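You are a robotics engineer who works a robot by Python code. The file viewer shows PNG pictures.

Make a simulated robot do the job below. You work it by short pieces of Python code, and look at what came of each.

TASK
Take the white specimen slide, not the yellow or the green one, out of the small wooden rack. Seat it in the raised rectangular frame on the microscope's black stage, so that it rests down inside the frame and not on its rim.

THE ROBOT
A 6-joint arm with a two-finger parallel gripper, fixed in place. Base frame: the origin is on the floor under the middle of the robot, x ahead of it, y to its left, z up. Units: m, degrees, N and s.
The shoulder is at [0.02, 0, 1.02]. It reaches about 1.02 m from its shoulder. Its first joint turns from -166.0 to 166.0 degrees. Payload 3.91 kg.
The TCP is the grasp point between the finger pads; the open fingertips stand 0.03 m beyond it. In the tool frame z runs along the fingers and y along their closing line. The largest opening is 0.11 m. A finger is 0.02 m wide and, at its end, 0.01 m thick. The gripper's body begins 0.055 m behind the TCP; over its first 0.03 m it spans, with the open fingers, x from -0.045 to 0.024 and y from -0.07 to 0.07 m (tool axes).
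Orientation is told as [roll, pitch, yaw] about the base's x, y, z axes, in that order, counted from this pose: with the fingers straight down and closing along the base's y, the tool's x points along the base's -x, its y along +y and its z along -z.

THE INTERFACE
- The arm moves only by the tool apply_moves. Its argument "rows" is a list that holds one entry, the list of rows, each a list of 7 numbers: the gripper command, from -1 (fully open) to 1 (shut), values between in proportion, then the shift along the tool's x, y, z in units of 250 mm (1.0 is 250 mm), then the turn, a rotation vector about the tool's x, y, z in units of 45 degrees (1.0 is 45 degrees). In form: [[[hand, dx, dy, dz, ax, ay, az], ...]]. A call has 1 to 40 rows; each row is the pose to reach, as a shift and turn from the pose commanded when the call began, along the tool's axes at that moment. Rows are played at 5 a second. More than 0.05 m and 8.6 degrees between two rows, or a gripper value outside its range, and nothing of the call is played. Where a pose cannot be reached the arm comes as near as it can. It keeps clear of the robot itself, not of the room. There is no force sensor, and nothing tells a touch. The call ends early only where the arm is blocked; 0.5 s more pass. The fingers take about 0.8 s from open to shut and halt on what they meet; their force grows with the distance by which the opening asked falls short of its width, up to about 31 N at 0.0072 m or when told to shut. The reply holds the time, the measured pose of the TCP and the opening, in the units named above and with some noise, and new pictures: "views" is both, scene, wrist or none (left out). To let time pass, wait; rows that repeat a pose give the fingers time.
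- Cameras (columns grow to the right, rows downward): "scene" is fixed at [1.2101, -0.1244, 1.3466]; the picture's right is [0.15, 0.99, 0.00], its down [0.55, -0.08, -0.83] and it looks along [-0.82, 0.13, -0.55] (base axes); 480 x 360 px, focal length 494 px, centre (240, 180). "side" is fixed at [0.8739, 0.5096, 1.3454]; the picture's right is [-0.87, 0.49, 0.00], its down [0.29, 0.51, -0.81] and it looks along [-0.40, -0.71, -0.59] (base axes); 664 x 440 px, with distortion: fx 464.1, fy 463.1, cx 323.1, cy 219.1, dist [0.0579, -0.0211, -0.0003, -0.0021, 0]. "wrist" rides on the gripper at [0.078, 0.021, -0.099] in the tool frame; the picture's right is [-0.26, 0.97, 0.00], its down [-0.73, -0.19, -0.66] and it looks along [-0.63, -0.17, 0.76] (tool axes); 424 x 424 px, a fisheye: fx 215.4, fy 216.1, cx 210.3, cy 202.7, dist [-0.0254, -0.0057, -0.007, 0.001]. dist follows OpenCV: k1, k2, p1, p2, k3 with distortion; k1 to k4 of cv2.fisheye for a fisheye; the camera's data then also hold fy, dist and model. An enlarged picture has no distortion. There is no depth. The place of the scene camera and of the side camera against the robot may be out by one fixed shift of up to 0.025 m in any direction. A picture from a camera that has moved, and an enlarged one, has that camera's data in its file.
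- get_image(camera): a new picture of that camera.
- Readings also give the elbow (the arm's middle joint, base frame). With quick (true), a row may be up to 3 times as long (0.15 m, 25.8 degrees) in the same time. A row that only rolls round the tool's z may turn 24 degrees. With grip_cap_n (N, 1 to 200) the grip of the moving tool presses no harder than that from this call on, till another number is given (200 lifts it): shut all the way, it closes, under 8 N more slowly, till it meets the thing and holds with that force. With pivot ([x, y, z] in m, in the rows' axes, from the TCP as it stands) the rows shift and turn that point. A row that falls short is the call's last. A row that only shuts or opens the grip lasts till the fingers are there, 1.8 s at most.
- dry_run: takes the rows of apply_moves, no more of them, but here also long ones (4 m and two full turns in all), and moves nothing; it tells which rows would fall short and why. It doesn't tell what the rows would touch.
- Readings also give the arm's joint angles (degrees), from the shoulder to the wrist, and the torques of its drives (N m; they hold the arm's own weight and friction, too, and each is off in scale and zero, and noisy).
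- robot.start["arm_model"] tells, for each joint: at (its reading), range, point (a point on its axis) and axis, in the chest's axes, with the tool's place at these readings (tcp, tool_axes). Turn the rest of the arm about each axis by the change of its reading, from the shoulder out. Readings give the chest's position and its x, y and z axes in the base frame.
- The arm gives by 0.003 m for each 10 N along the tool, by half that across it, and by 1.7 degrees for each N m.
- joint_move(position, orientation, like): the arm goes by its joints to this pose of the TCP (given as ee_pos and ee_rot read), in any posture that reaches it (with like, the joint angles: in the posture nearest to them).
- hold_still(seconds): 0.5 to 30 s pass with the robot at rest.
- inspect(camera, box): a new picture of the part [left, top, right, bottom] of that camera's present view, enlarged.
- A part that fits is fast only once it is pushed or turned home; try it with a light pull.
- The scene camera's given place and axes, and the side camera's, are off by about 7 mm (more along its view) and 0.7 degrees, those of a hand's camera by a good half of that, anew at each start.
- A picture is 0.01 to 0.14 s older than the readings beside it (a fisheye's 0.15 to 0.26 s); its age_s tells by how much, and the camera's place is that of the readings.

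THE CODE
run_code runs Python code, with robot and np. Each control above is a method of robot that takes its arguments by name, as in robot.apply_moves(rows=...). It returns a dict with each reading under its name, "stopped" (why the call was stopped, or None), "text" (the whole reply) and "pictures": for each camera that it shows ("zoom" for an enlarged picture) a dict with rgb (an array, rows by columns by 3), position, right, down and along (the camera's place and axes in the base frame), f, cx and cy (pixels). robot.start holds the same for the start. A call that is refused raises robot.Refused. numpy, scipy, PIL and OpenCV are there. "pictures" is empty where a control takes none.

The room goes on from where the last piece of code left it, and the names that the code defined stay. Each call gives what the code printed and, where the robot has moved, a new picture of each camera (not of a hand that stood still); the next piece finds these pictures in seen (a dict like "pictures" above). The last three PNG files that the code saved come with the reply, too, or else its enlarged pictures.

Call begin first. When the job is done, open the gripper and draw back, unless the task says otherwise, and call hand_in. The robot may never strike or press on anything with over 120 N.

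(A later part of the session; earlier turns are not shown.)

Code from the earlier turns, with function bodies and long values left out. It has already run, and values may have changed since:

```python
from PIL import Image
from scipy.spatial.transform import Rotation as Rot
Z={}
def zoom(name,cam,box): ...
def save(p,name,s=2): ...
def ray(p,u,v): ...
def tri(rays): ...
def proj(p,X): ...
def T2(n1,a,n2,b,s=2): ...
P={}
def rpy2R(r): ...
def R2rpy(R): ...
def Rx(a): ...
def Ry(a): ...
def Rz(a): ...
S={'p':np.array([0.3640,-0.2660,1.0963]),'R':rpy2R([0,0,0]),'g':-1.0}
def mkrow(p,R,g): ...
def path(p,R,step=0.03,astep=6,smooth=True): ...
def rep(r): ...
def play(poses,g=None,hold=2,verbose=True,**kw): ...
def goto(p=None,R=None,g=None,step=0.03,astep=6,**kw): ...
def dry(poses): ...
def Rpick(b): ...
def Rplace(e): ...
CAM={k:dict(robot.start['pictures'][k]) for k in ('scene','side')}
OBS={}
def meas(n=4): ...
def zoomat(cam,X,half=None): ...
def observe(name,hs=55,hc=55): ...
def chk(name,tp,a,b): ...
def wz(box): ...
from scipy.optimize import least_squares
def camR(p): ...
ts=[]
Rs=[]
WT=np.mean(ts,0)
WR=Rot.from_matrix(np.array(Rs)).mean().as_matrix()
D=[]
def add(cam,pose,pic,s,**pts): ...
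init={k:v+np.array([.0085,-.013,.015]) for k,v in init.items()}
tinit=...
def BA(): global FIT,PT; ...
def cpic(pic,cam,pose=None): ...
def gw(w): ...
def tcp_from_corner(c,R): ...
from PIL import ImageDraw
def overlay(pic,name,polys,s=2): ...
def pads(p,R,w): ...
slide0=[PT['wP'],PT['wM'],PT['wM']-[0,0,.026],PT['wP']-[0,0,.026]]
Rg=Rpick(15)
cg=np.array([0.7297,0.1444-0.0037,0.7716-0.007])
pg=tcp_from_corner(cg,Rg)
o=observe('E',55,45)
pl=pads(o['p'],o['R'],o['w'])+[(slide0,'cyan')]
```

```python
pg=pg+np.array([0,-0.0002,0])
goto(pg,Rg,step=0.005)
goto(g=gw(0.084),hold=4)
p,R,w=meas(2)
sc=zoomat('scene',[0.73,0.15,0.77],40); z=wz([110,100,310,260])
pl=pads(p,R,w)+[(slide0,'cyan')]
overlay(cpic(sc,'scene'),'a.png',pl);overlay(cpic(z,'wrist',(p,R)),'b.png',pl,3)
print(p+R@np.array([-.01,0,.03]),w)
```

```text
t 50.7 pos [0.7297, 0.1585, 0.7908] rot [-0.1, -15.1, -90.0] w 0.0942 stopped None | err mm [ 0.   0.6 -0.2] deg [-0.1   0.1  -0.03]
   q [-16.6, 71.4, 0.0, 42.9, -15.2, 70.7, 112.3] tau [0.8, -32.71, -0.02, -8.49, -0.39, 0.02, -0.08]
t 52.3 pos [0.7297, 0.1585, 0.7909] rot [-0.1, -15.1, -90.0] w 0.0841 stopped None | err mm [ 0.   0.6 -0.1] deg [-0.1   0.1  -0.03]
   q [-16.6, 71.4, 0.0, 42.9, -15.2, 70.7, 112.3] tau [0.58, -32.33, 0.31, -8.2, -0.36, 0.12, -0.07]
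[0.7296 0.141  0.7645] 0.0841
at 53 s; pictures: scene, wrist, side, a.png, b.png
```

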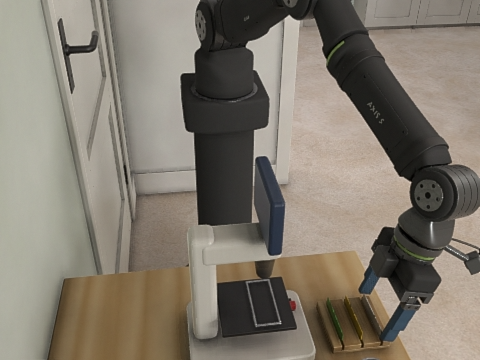

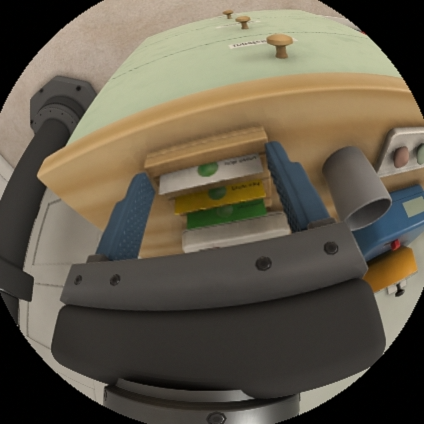

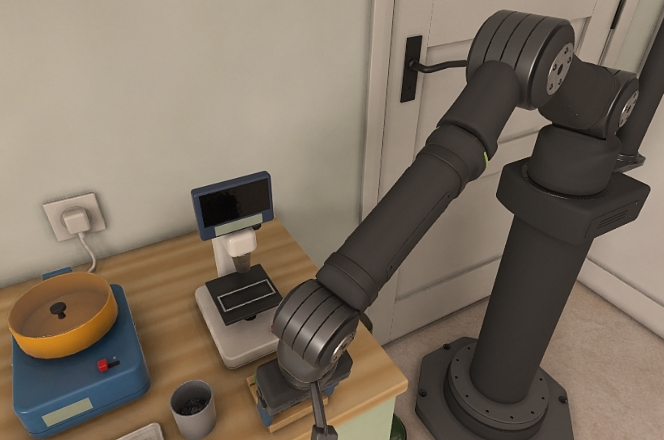

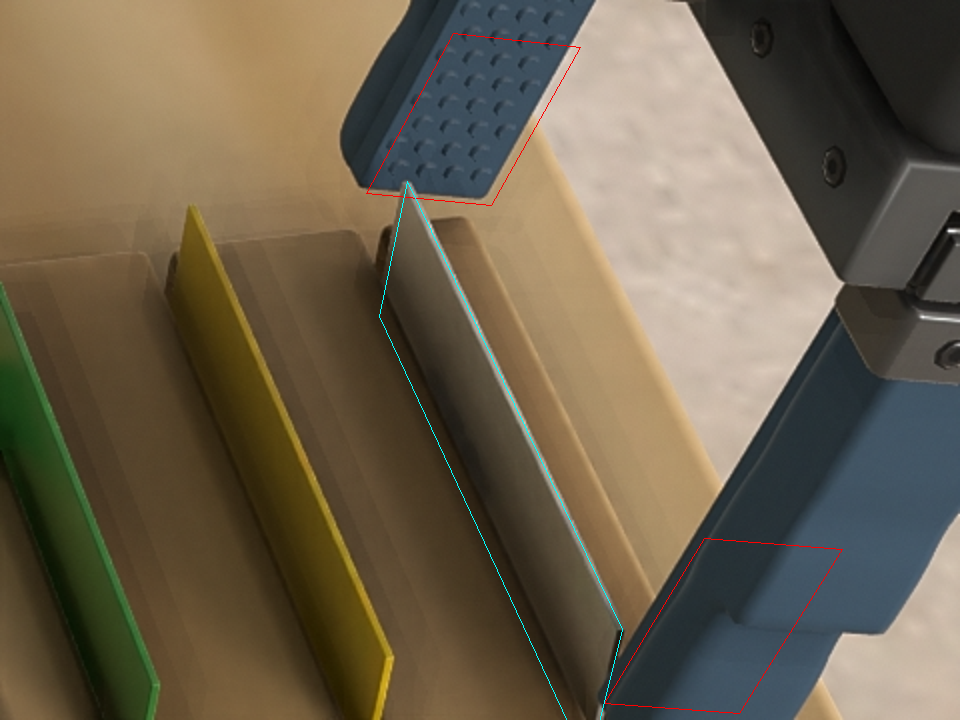

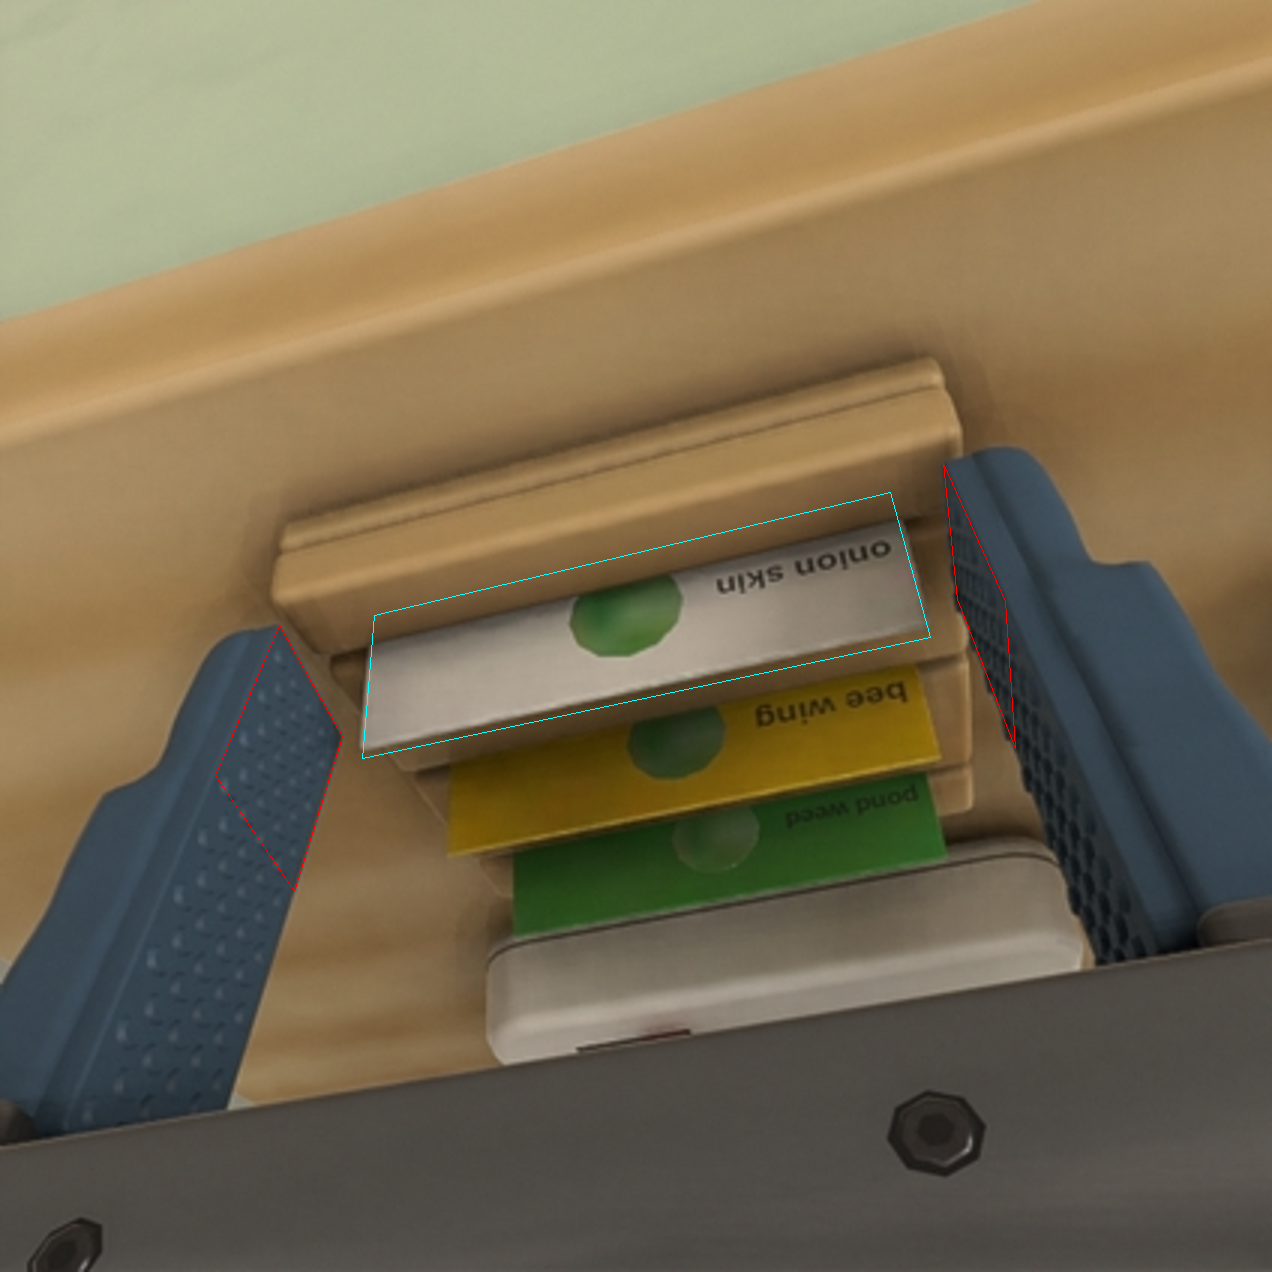

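```python
goto(S['p']+[0,0.0008,-0.0003],hold=3)
r=goto(g=1.0,hold=9,grip_cap_n=7)
p,R,w=meas(2)
sc=zoomat('scene',[0.73,0.15,0.77],40); z=wz([110,100,310,260])
pl=pads(p,R,w)+[(slide0,'cyan')]
overlay(cpic(sc,'scene'),'a.png',pl);overlay(cpic(z,'wrist',(p,R)),'b.png',pl,3)
print(p+R@np.array([-.01,0,.03]),w); GR=(p,R)
```

```text
t 54.2 pos [0.731, 0.1587, 0.792] rot [-0.1, -15.1, -90.0] w 0.0841 stopped None | err mm [ 1.3 -0.   1.3] deg [-0.1   0.1  -0.03]
   q [-16.6, 71.5, 0.0, 42.8, -15.2, 70.8, 112.3] tau [0.53, -32.75, -0.08, -8.71, -0.37, 0.1, -0.09]
t 57.2 pos [0.731, 0.1587, 0.7915] rot [-0.1, -15.1, -90.0] w 0.0754 stopped None | err mm [ 1.3 -0.   0.8] deg [-0.1   0.1  -0.03]
   q [-16.6, 71.5, 0.0, 42.8, -15.2, 70.8, 112.3] tau [0.35, -32.1, 0.19, -8.79, -0.38, 0.11, -0.13]
[0.7309 0.1412 0.7651] 0.0754
at 58 s; pictures: scene, wrist, side, a.png, b.png
```

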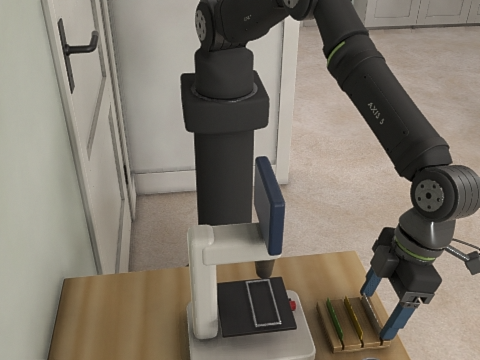

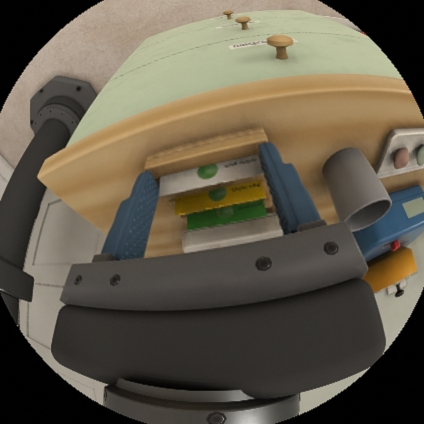

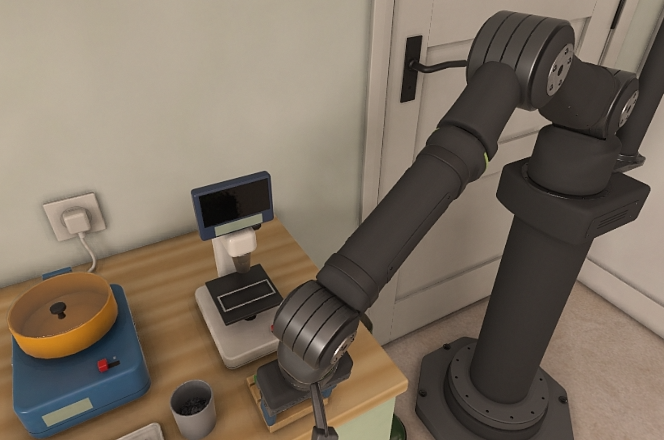

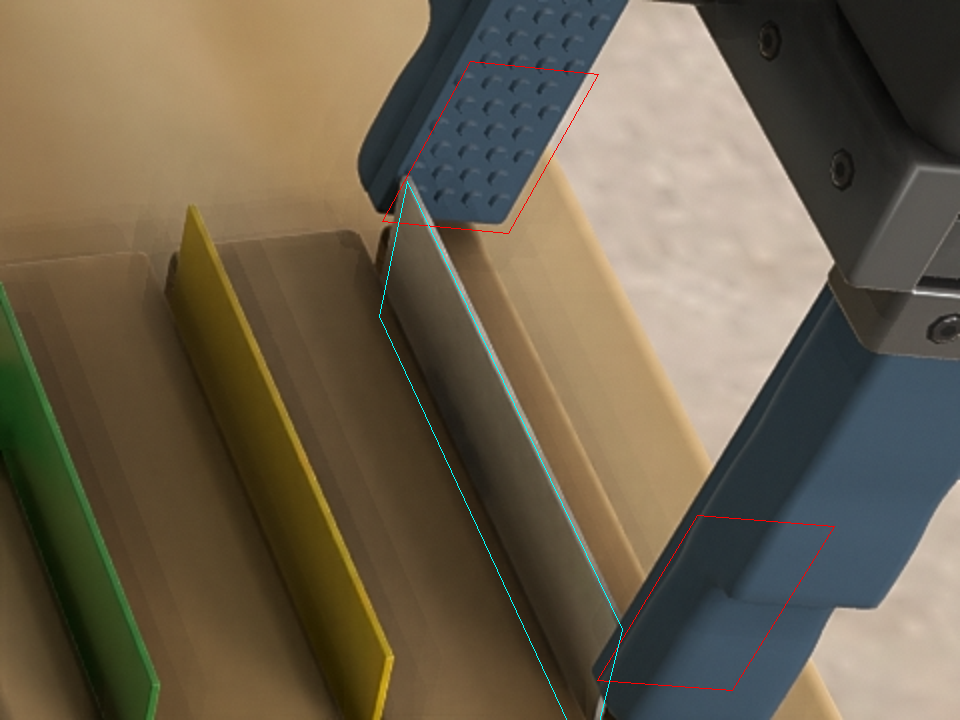

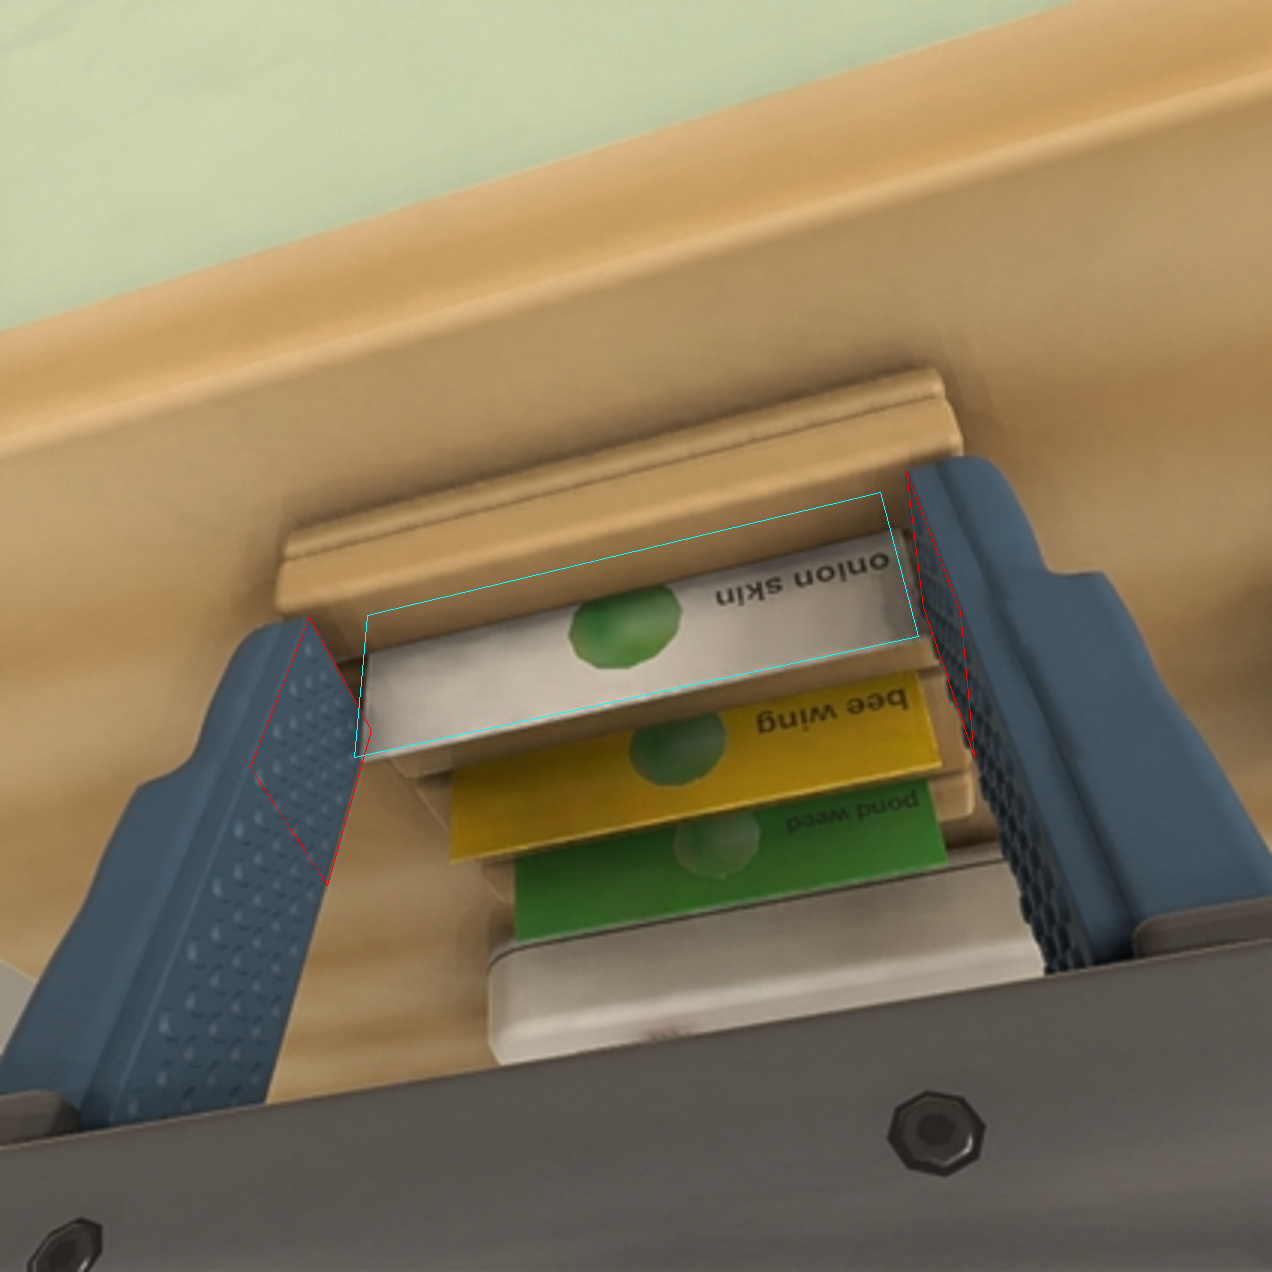

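```python
GR=(S['p'].copy(),S['R'].copy())
goto(S['p']+[0,0,0.02],step=0.003)
goto(S['p']+[0,0,0.02],step=0.006)
p,R=S['p'],S['R']; w=0.0754
SLT=[GR[1].T@(x-GR[0]) for x in slide0]
sl=[p+R@x for x in SLT]
sc=zoomat('scene',[0.73,0.15,0.80],45); z=wz([130,120,290,280])
pl=pads(p,R,w)+[(sl,'cyan')]
overlay(cpic(sc,'scene'),'a.png',pl);overlay(cpic(z,'wrist',(p,R)),'b.png',pl,3)
H1={'sc':sc,'z':z,'p':p.copy(),'R':R.copy()}
```

```text
t 60.9 pos [0.7304, 0.1599, 0.8115] rot [-0.1, -15.1, -90.0] w 0.0754 stopped None | err mm [0.7 1.2 0.8] deg [-0.1   0.1  -0.03]
   q [-16.6, 70.0, 0.0, 42.9, -15.0, 72.2, 111.9] tau [0.73, -32.13, 0.05, -8.77, -0.3, 0.06, -0.11]
t 62.6 pos [0.7291, 0.1603, 0.8297] rot [-0.1, -15.1, -90.0] w 0.0754 stopped None | err mm [-0.6  1.6 -1. ] deg [-0.1   0.1  -0.03]
   q [-16.7, 68.4, 0.0, 43.1, -14.9, 73.5, 111.6] tau [0.64, -31.65, -0.07, -9.33, -0.38, 0.04, -0.1]
at 63 s; pictures: scene, wrist, side, a.png, b.png
```

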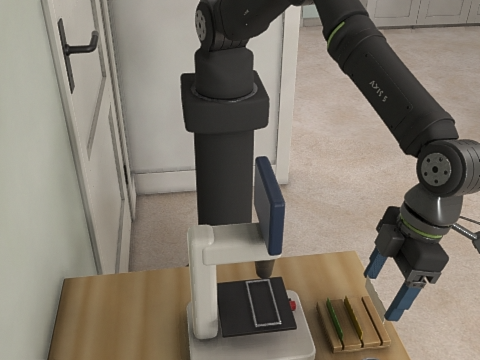

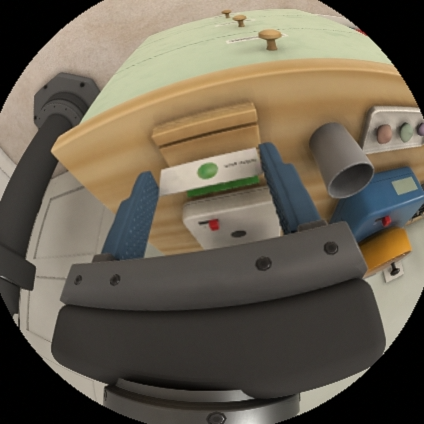

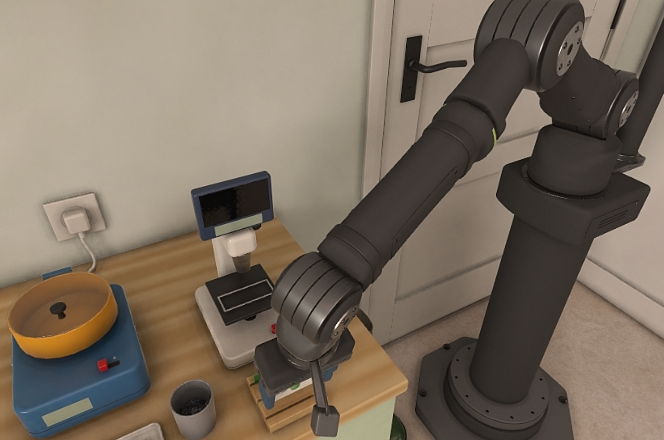

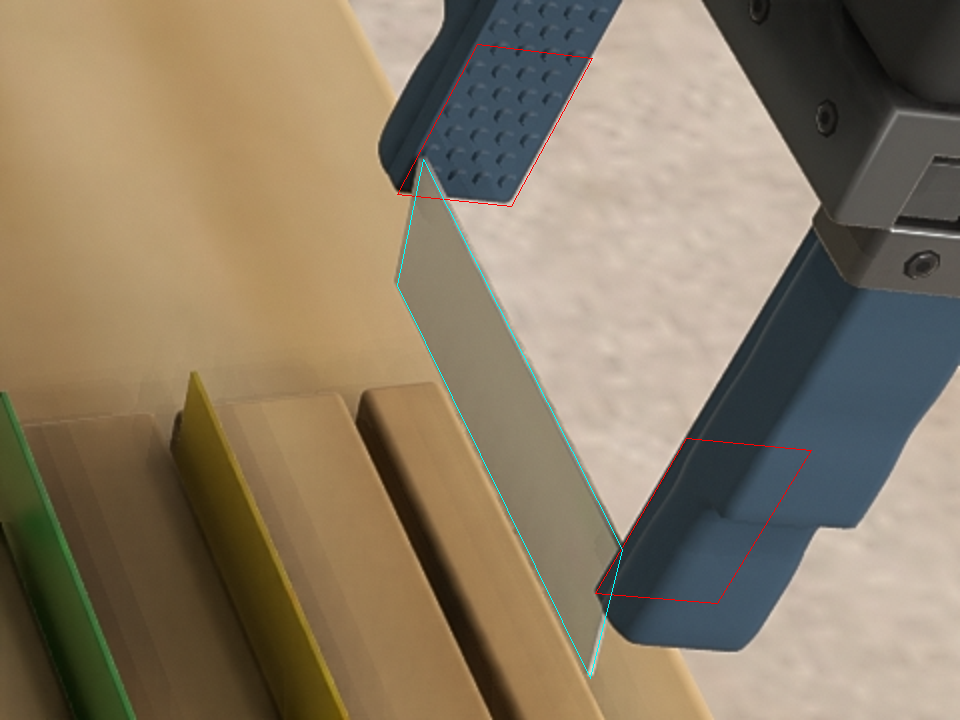

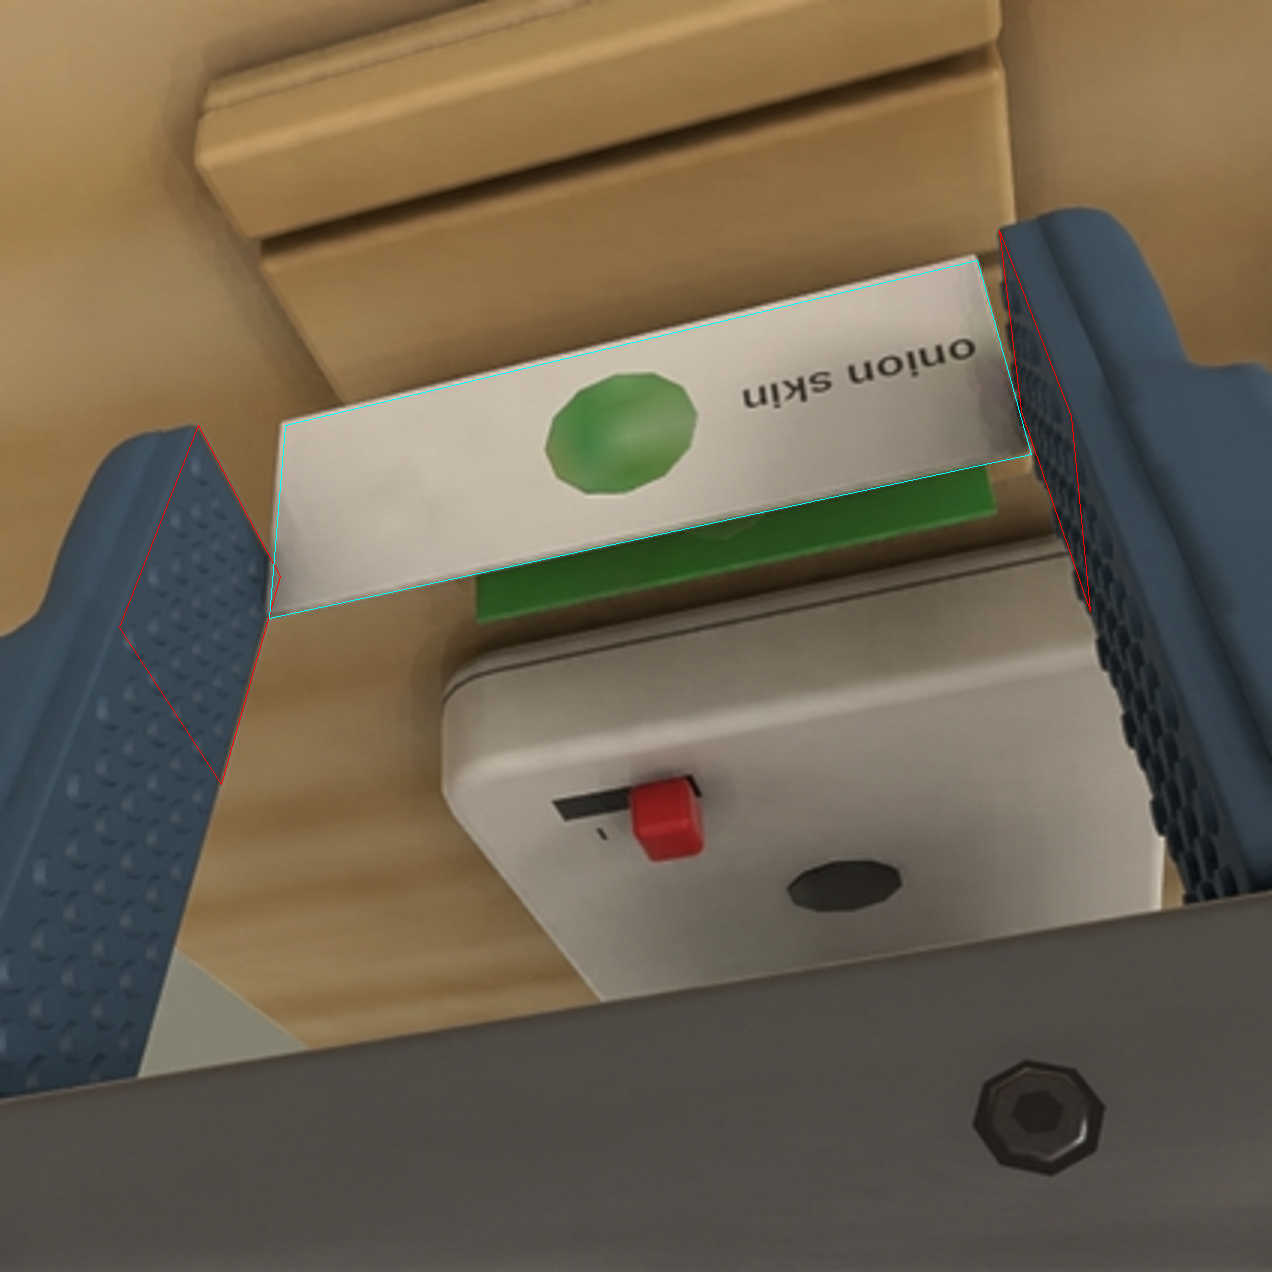

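```python
goto([0.725,0.15,0.90],Rpick(0),step=0.015,astep=4)
goto([0.71,0.15,0.90],rpy2R([0,0,0]),astep=6)
goto([0.725,0.15,0.90],Rplace(90),astep=6)
goto([0.73,0.09,0.885],Rplace(35),step=0.015,astep=4)
def look(ctr=None,half=45,box=[130,100,290,260],extra=[]):
    p,R=S['p'],S['R']; sl=[p+R@x for x in SLT]
    ctr=np.mean(sl,0) if ctr is None else ctr
    sc=zoomat('scene',ctr,half); z=wz(box)
    pl=pads(p,R,0.0754)+[(sl,'cyan'),([PT[k] for k in ('fPM','fPP','fMP','fMM')],'yellow')]+extra
    overlay(cpic(sc,'scene'),'a.png',pl);overlay(cpic(z,'wrist',(p,R)),'b.png',pl,3)
    print('slide',np.array(sl))
    return {'sc':sc,'z':z,'p':p.copy(),'R':R.copy()}
H2=look(box=[110,50,310,250])
```

```text
t 64.7 pos [0.7257, 0.1509, 0.8993] rot [-0.1, 0.0, -89.9] w 0.0754 stopped None | err mm [ 0.7  0.9 -0.7] deg [-0.   0.1  0.1]
   q [-12.0, 60.0, 0.0, 47.7, 0.0, 72.2, 101.8] tau [0.75, -30.07, 0.17, -9.54, -0.08, -0.03, -0.09]
t 69.8 pos [0.7103, 0.1508, 0.8994] rot [0.2, -0.2, 0.3] w 0.0754 stopped None | err mm [ 0.3  0.8 -0.6] deg [ 0.2 -0.2  0.3]
   q [-12.3, 57.8, 0.0, 52.1, 0.2, 70.0, 12.0] tau [0.91, -29.46, -0.25, -9.68, -0.09, 0.06, -0.06]
t 74.9 pos [0.7241, 0.1507, 0.8999] rot [-0.1, 0.1, 90.1] w 0.0754 stopped None | err mm [-0.9  0.7 -0.1] deg [-0.1 -0.1  0.1]
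   q [-12.1, 60.1, 0.0, 47.7, -0.1, 72.2, -78.0] tau [0.78, -30.46, -0.01, -9.37, -0.14, 0.02, -0.05]
t 79.6 pos [0.7311, 0.0905, 0.8854] rot [0.1, 54.9, 90.0] w 0.0754 stopped None | err mm [1.1 0.5 0.4] deg [ 0.1   0.06 -0.08]
   q [-20.0, 72.8, 0.0, 37.9, -50.3, 93.4, -61.7] tau [0.9, -32.13, 0.0, -8.51, -0.9, 0.42, -0.15]
slide [[0.6921 0.0772 0.865 ]
 [0.7678 0.0769 0.8649]
 [0.7678 0.0525 0.856 ]
 [0.6921 0.0528 0.8562]]
at 80 s; pictures: scene, wrist, side, a.png, b.png
```

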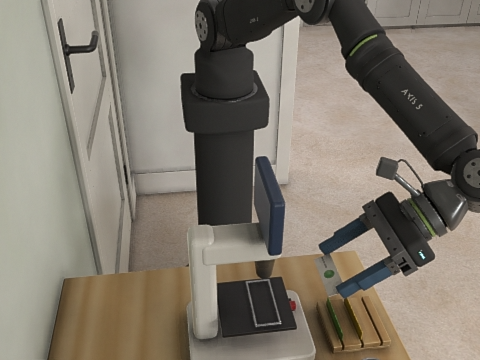

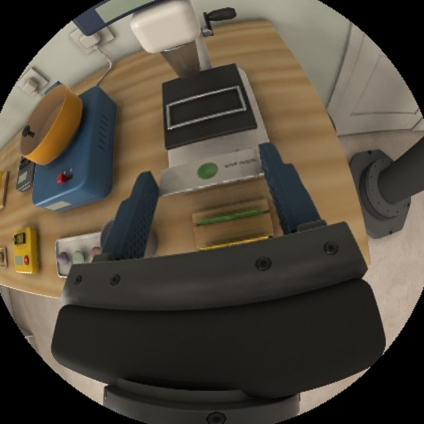

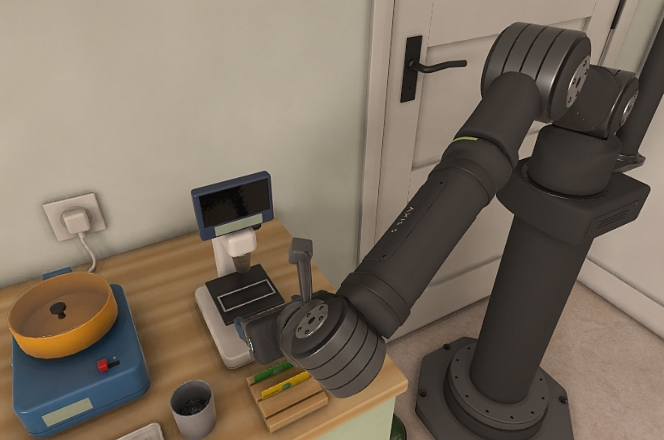

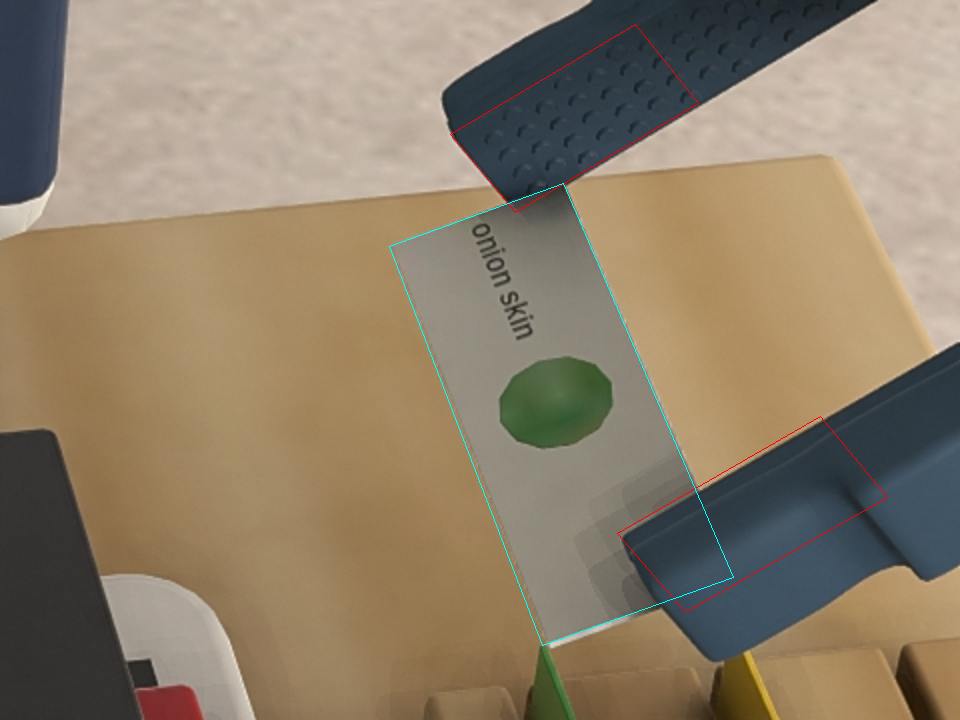

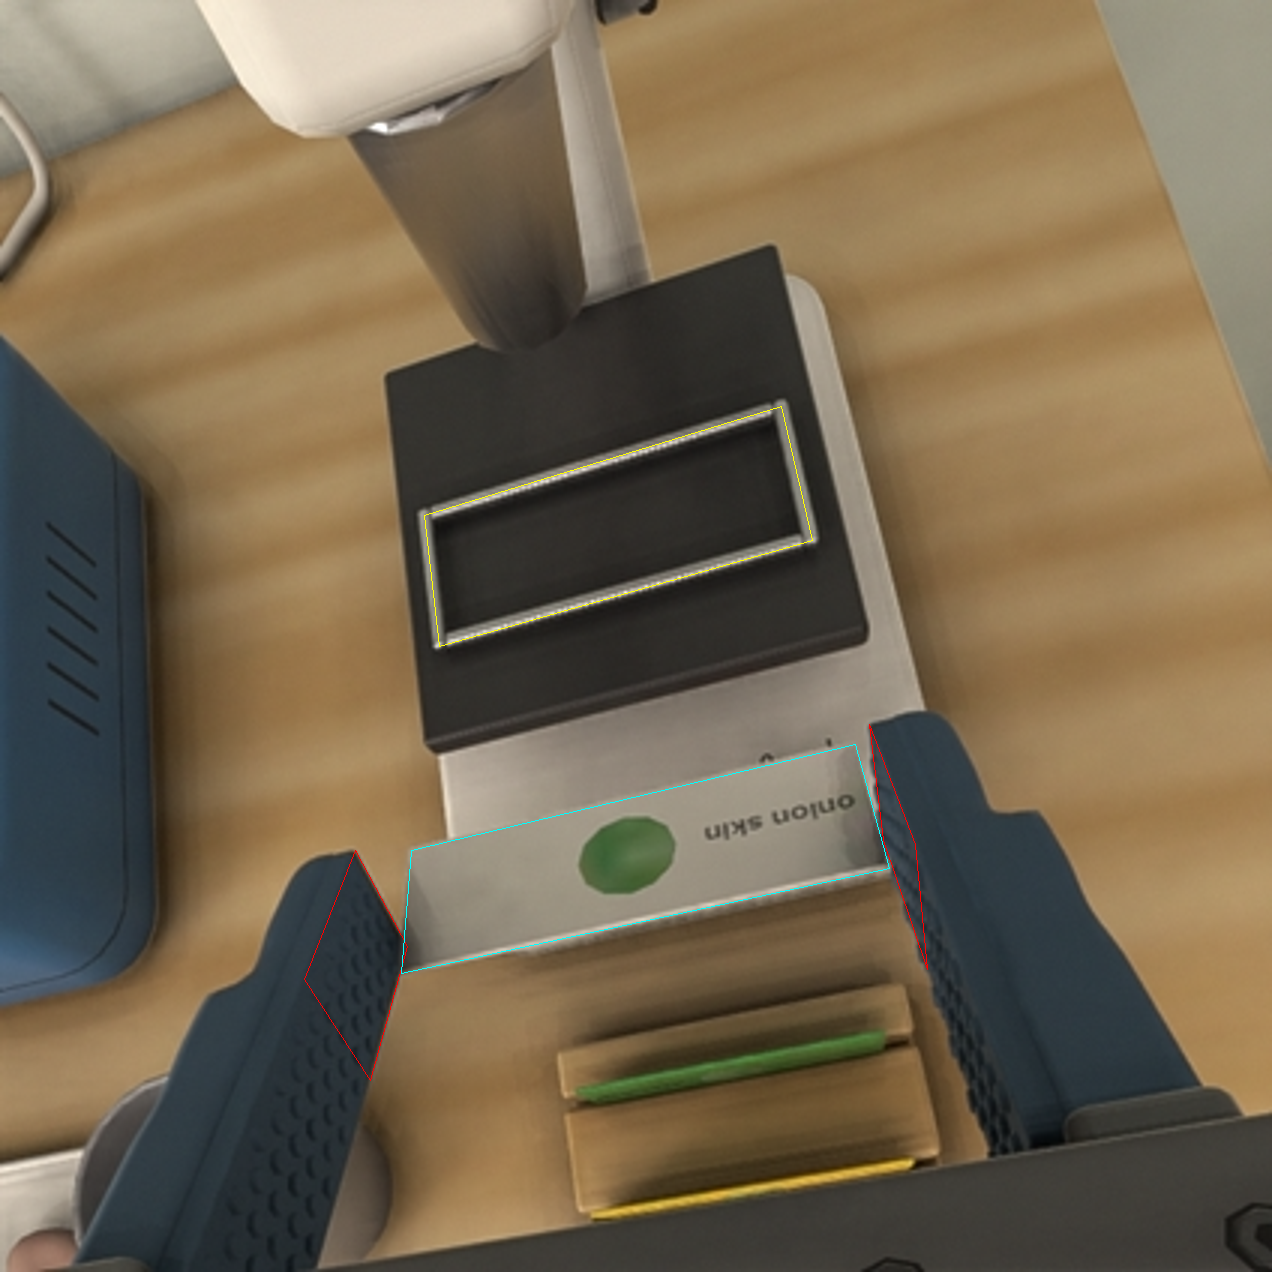

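```python
FE=(SLT[2]+SLT[3])/2
def tcp_for_edge(e,R): return np.array(e)-R@FE
Rp=Rplace(35)
e0=np.array([0.7298,-0.043,0.8166])
pt=tcp_for_edge(e0,Rp); print(pt,'corner',pt+Rp@np.array([-.01,0,.03]),'cam',pt+Rp@FIT['wrist'][0])
goto(pt+[0,0.05,0.018],Rp,step=0.01)
goto(pt+[0,0.015,0.012],Rp,step=0.006)
H3=look()
save(robot.inspect(camera='scene',box=[220,150,420,350])['pictures']['zoom'],'c.png')
```

```text
[ 0.7298 -0.0056  0.8455] corner [ 0.7298 -0.0245  0.8201] cam [0.7058 0.0286 0.9632]
t 81.7 pos [0.7303, 0.0446, 0.8651] rot [0.2, 54.9, 90.0] w 0.0754 stopped None | err mm [0.5 0.2 1.6] deg [ 0.1   0.11 -0.16]
   q [-16.7, 72.2, 0.0, 42.5, -51.6, 88.5, -60.5] tau [0.46, -32.49, 0.27, -8.57, -0.94, 0.46, -0.12]
t 84.0 pos [0.73, 0.0095, 0.858] rot [0.2, 54.9, 90.0] w 0.0754 stopped None | err mm [0.2 0.1 0.5] deg [ 0.1   0.11 -0.16]
   q [-14.0, 71.3, 0.0, 45.5, -52.7, 85.3, -60.4] tau [0.38, -31.67, 0.11, -8.5, -0.96, 0.49, -0.1]
slide [[ 0.692  -0.0034  0.8376]
 [ 0.7676 -0.0037  0.8374]
 [ 0.7676 -0.0281  0.8285]
 [ 0.692  -0.0279  0.8287]]
at 84 s; pictures: scene, wrist, side, a.png, b.png, c.png
```

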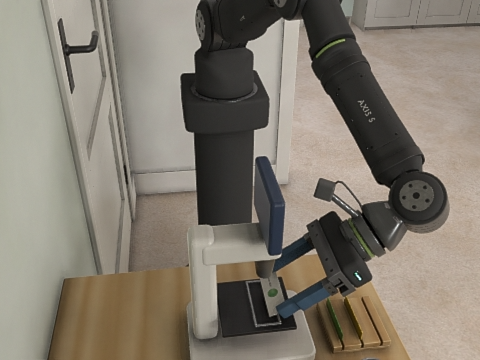

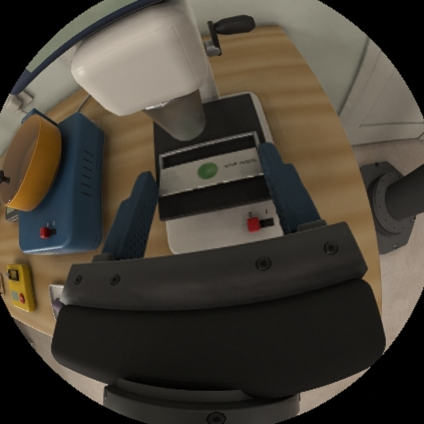

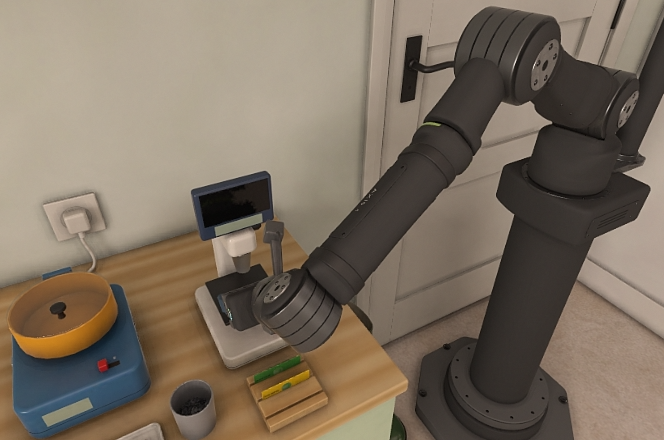

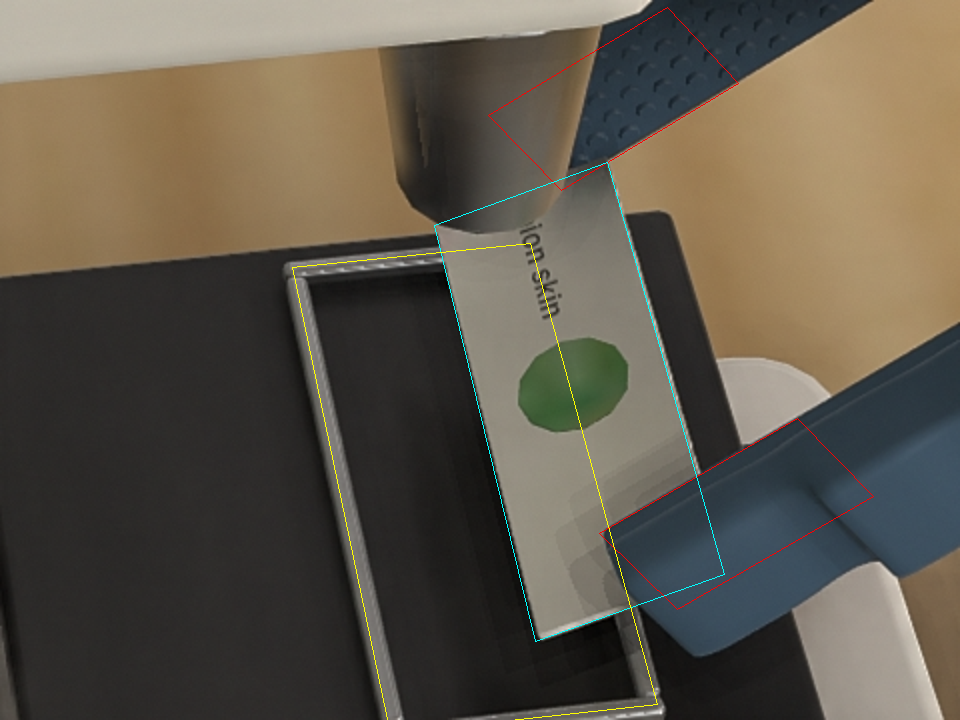

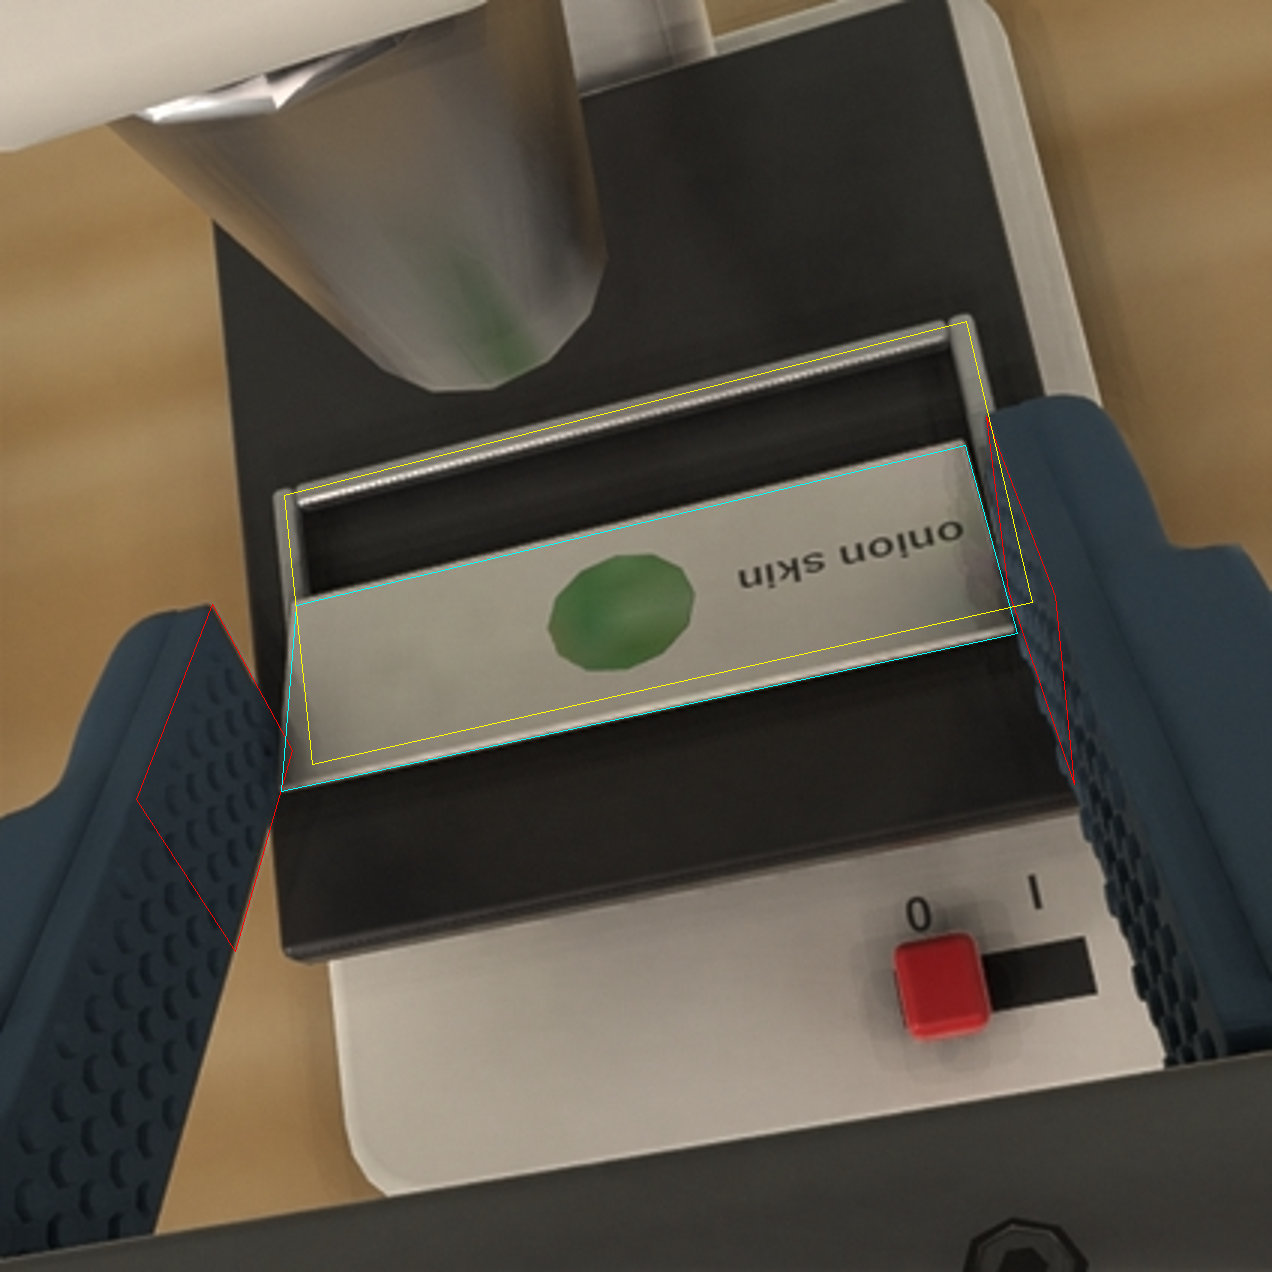

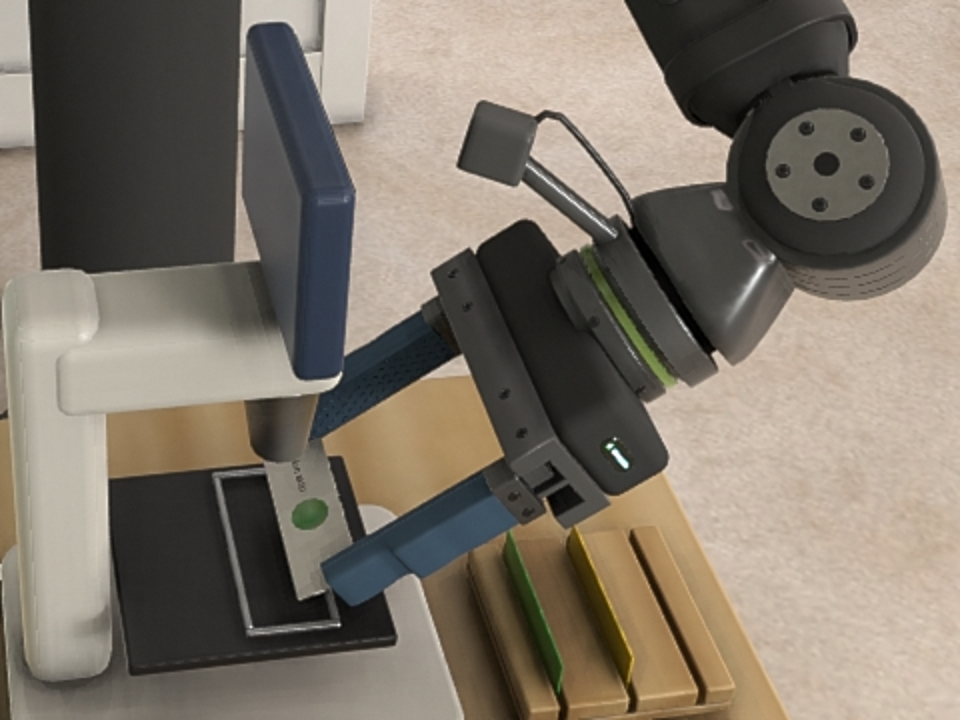

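```python
Rp=Rplace(37)
e0=np.array([0.7301,-0.0428,0.8166])
pt=tcp_for_edge(e0,Rp); print(pt,'corner',pt+Rp@np.array([-.01,0,.03]),'cam',pt+Rp@FIT['wrist'][0])
goto(pt+[0,0,0.008],Rp,step=0.004)
goto(pt+[0,0,0.003],Rp,step=0.002,hold=3)
H4=look(ctr=[0.735,-0.03,0.82],half=40)
save(zoomat('side',[0.73,-0.03,0.82]),'c.png')
```

```text
[ 0.7301 -0.0065  0.8468] corner [ 0.7301 -0.0244  0.8208] cam [0.7061 0.0236 0.9656]
t 85.9 pos [0.7308, -0.0066, 0.8555] rot [-0.3, 53.1, 89.8] w 0.0754 stopped None | err mm [ 0.7 -0.1  0.7] deg [-0.1  -0.18  0.04]
   q [-12.5, 70.5, 0.0, 46.8, -51.9, 82.9, -60.7] tau [0.16, -31.73, 0.21, -8.37, -0.94, 0.47, -0.12]
t 87.4 pos [0.7307, -0.0051, 0.85] rot [-0.3, 53.1, 89.8] w 0.0754 stopped None | err mm [0.6 1.4 0.2] deg [-0.1  -0.18  0.04]
   q [-12.6, 70.9, 0.0, 46.9, -52.0, 82.7, -60.4] tau [0.88, -31.77, -0.5, -8.2, -0.89, 0.43, -0.11]
slide [[ 0.6923 -0.0186  0.8294]
 [ 0.7679 -0.0188  0.8293]
 [ 0.7679 -0.0429  0.8195]
 [ 0.6923 -0.0427  0.8197]]
at 87 s; pictures: scene, wrist, side, a.png, b.png, c.png
```

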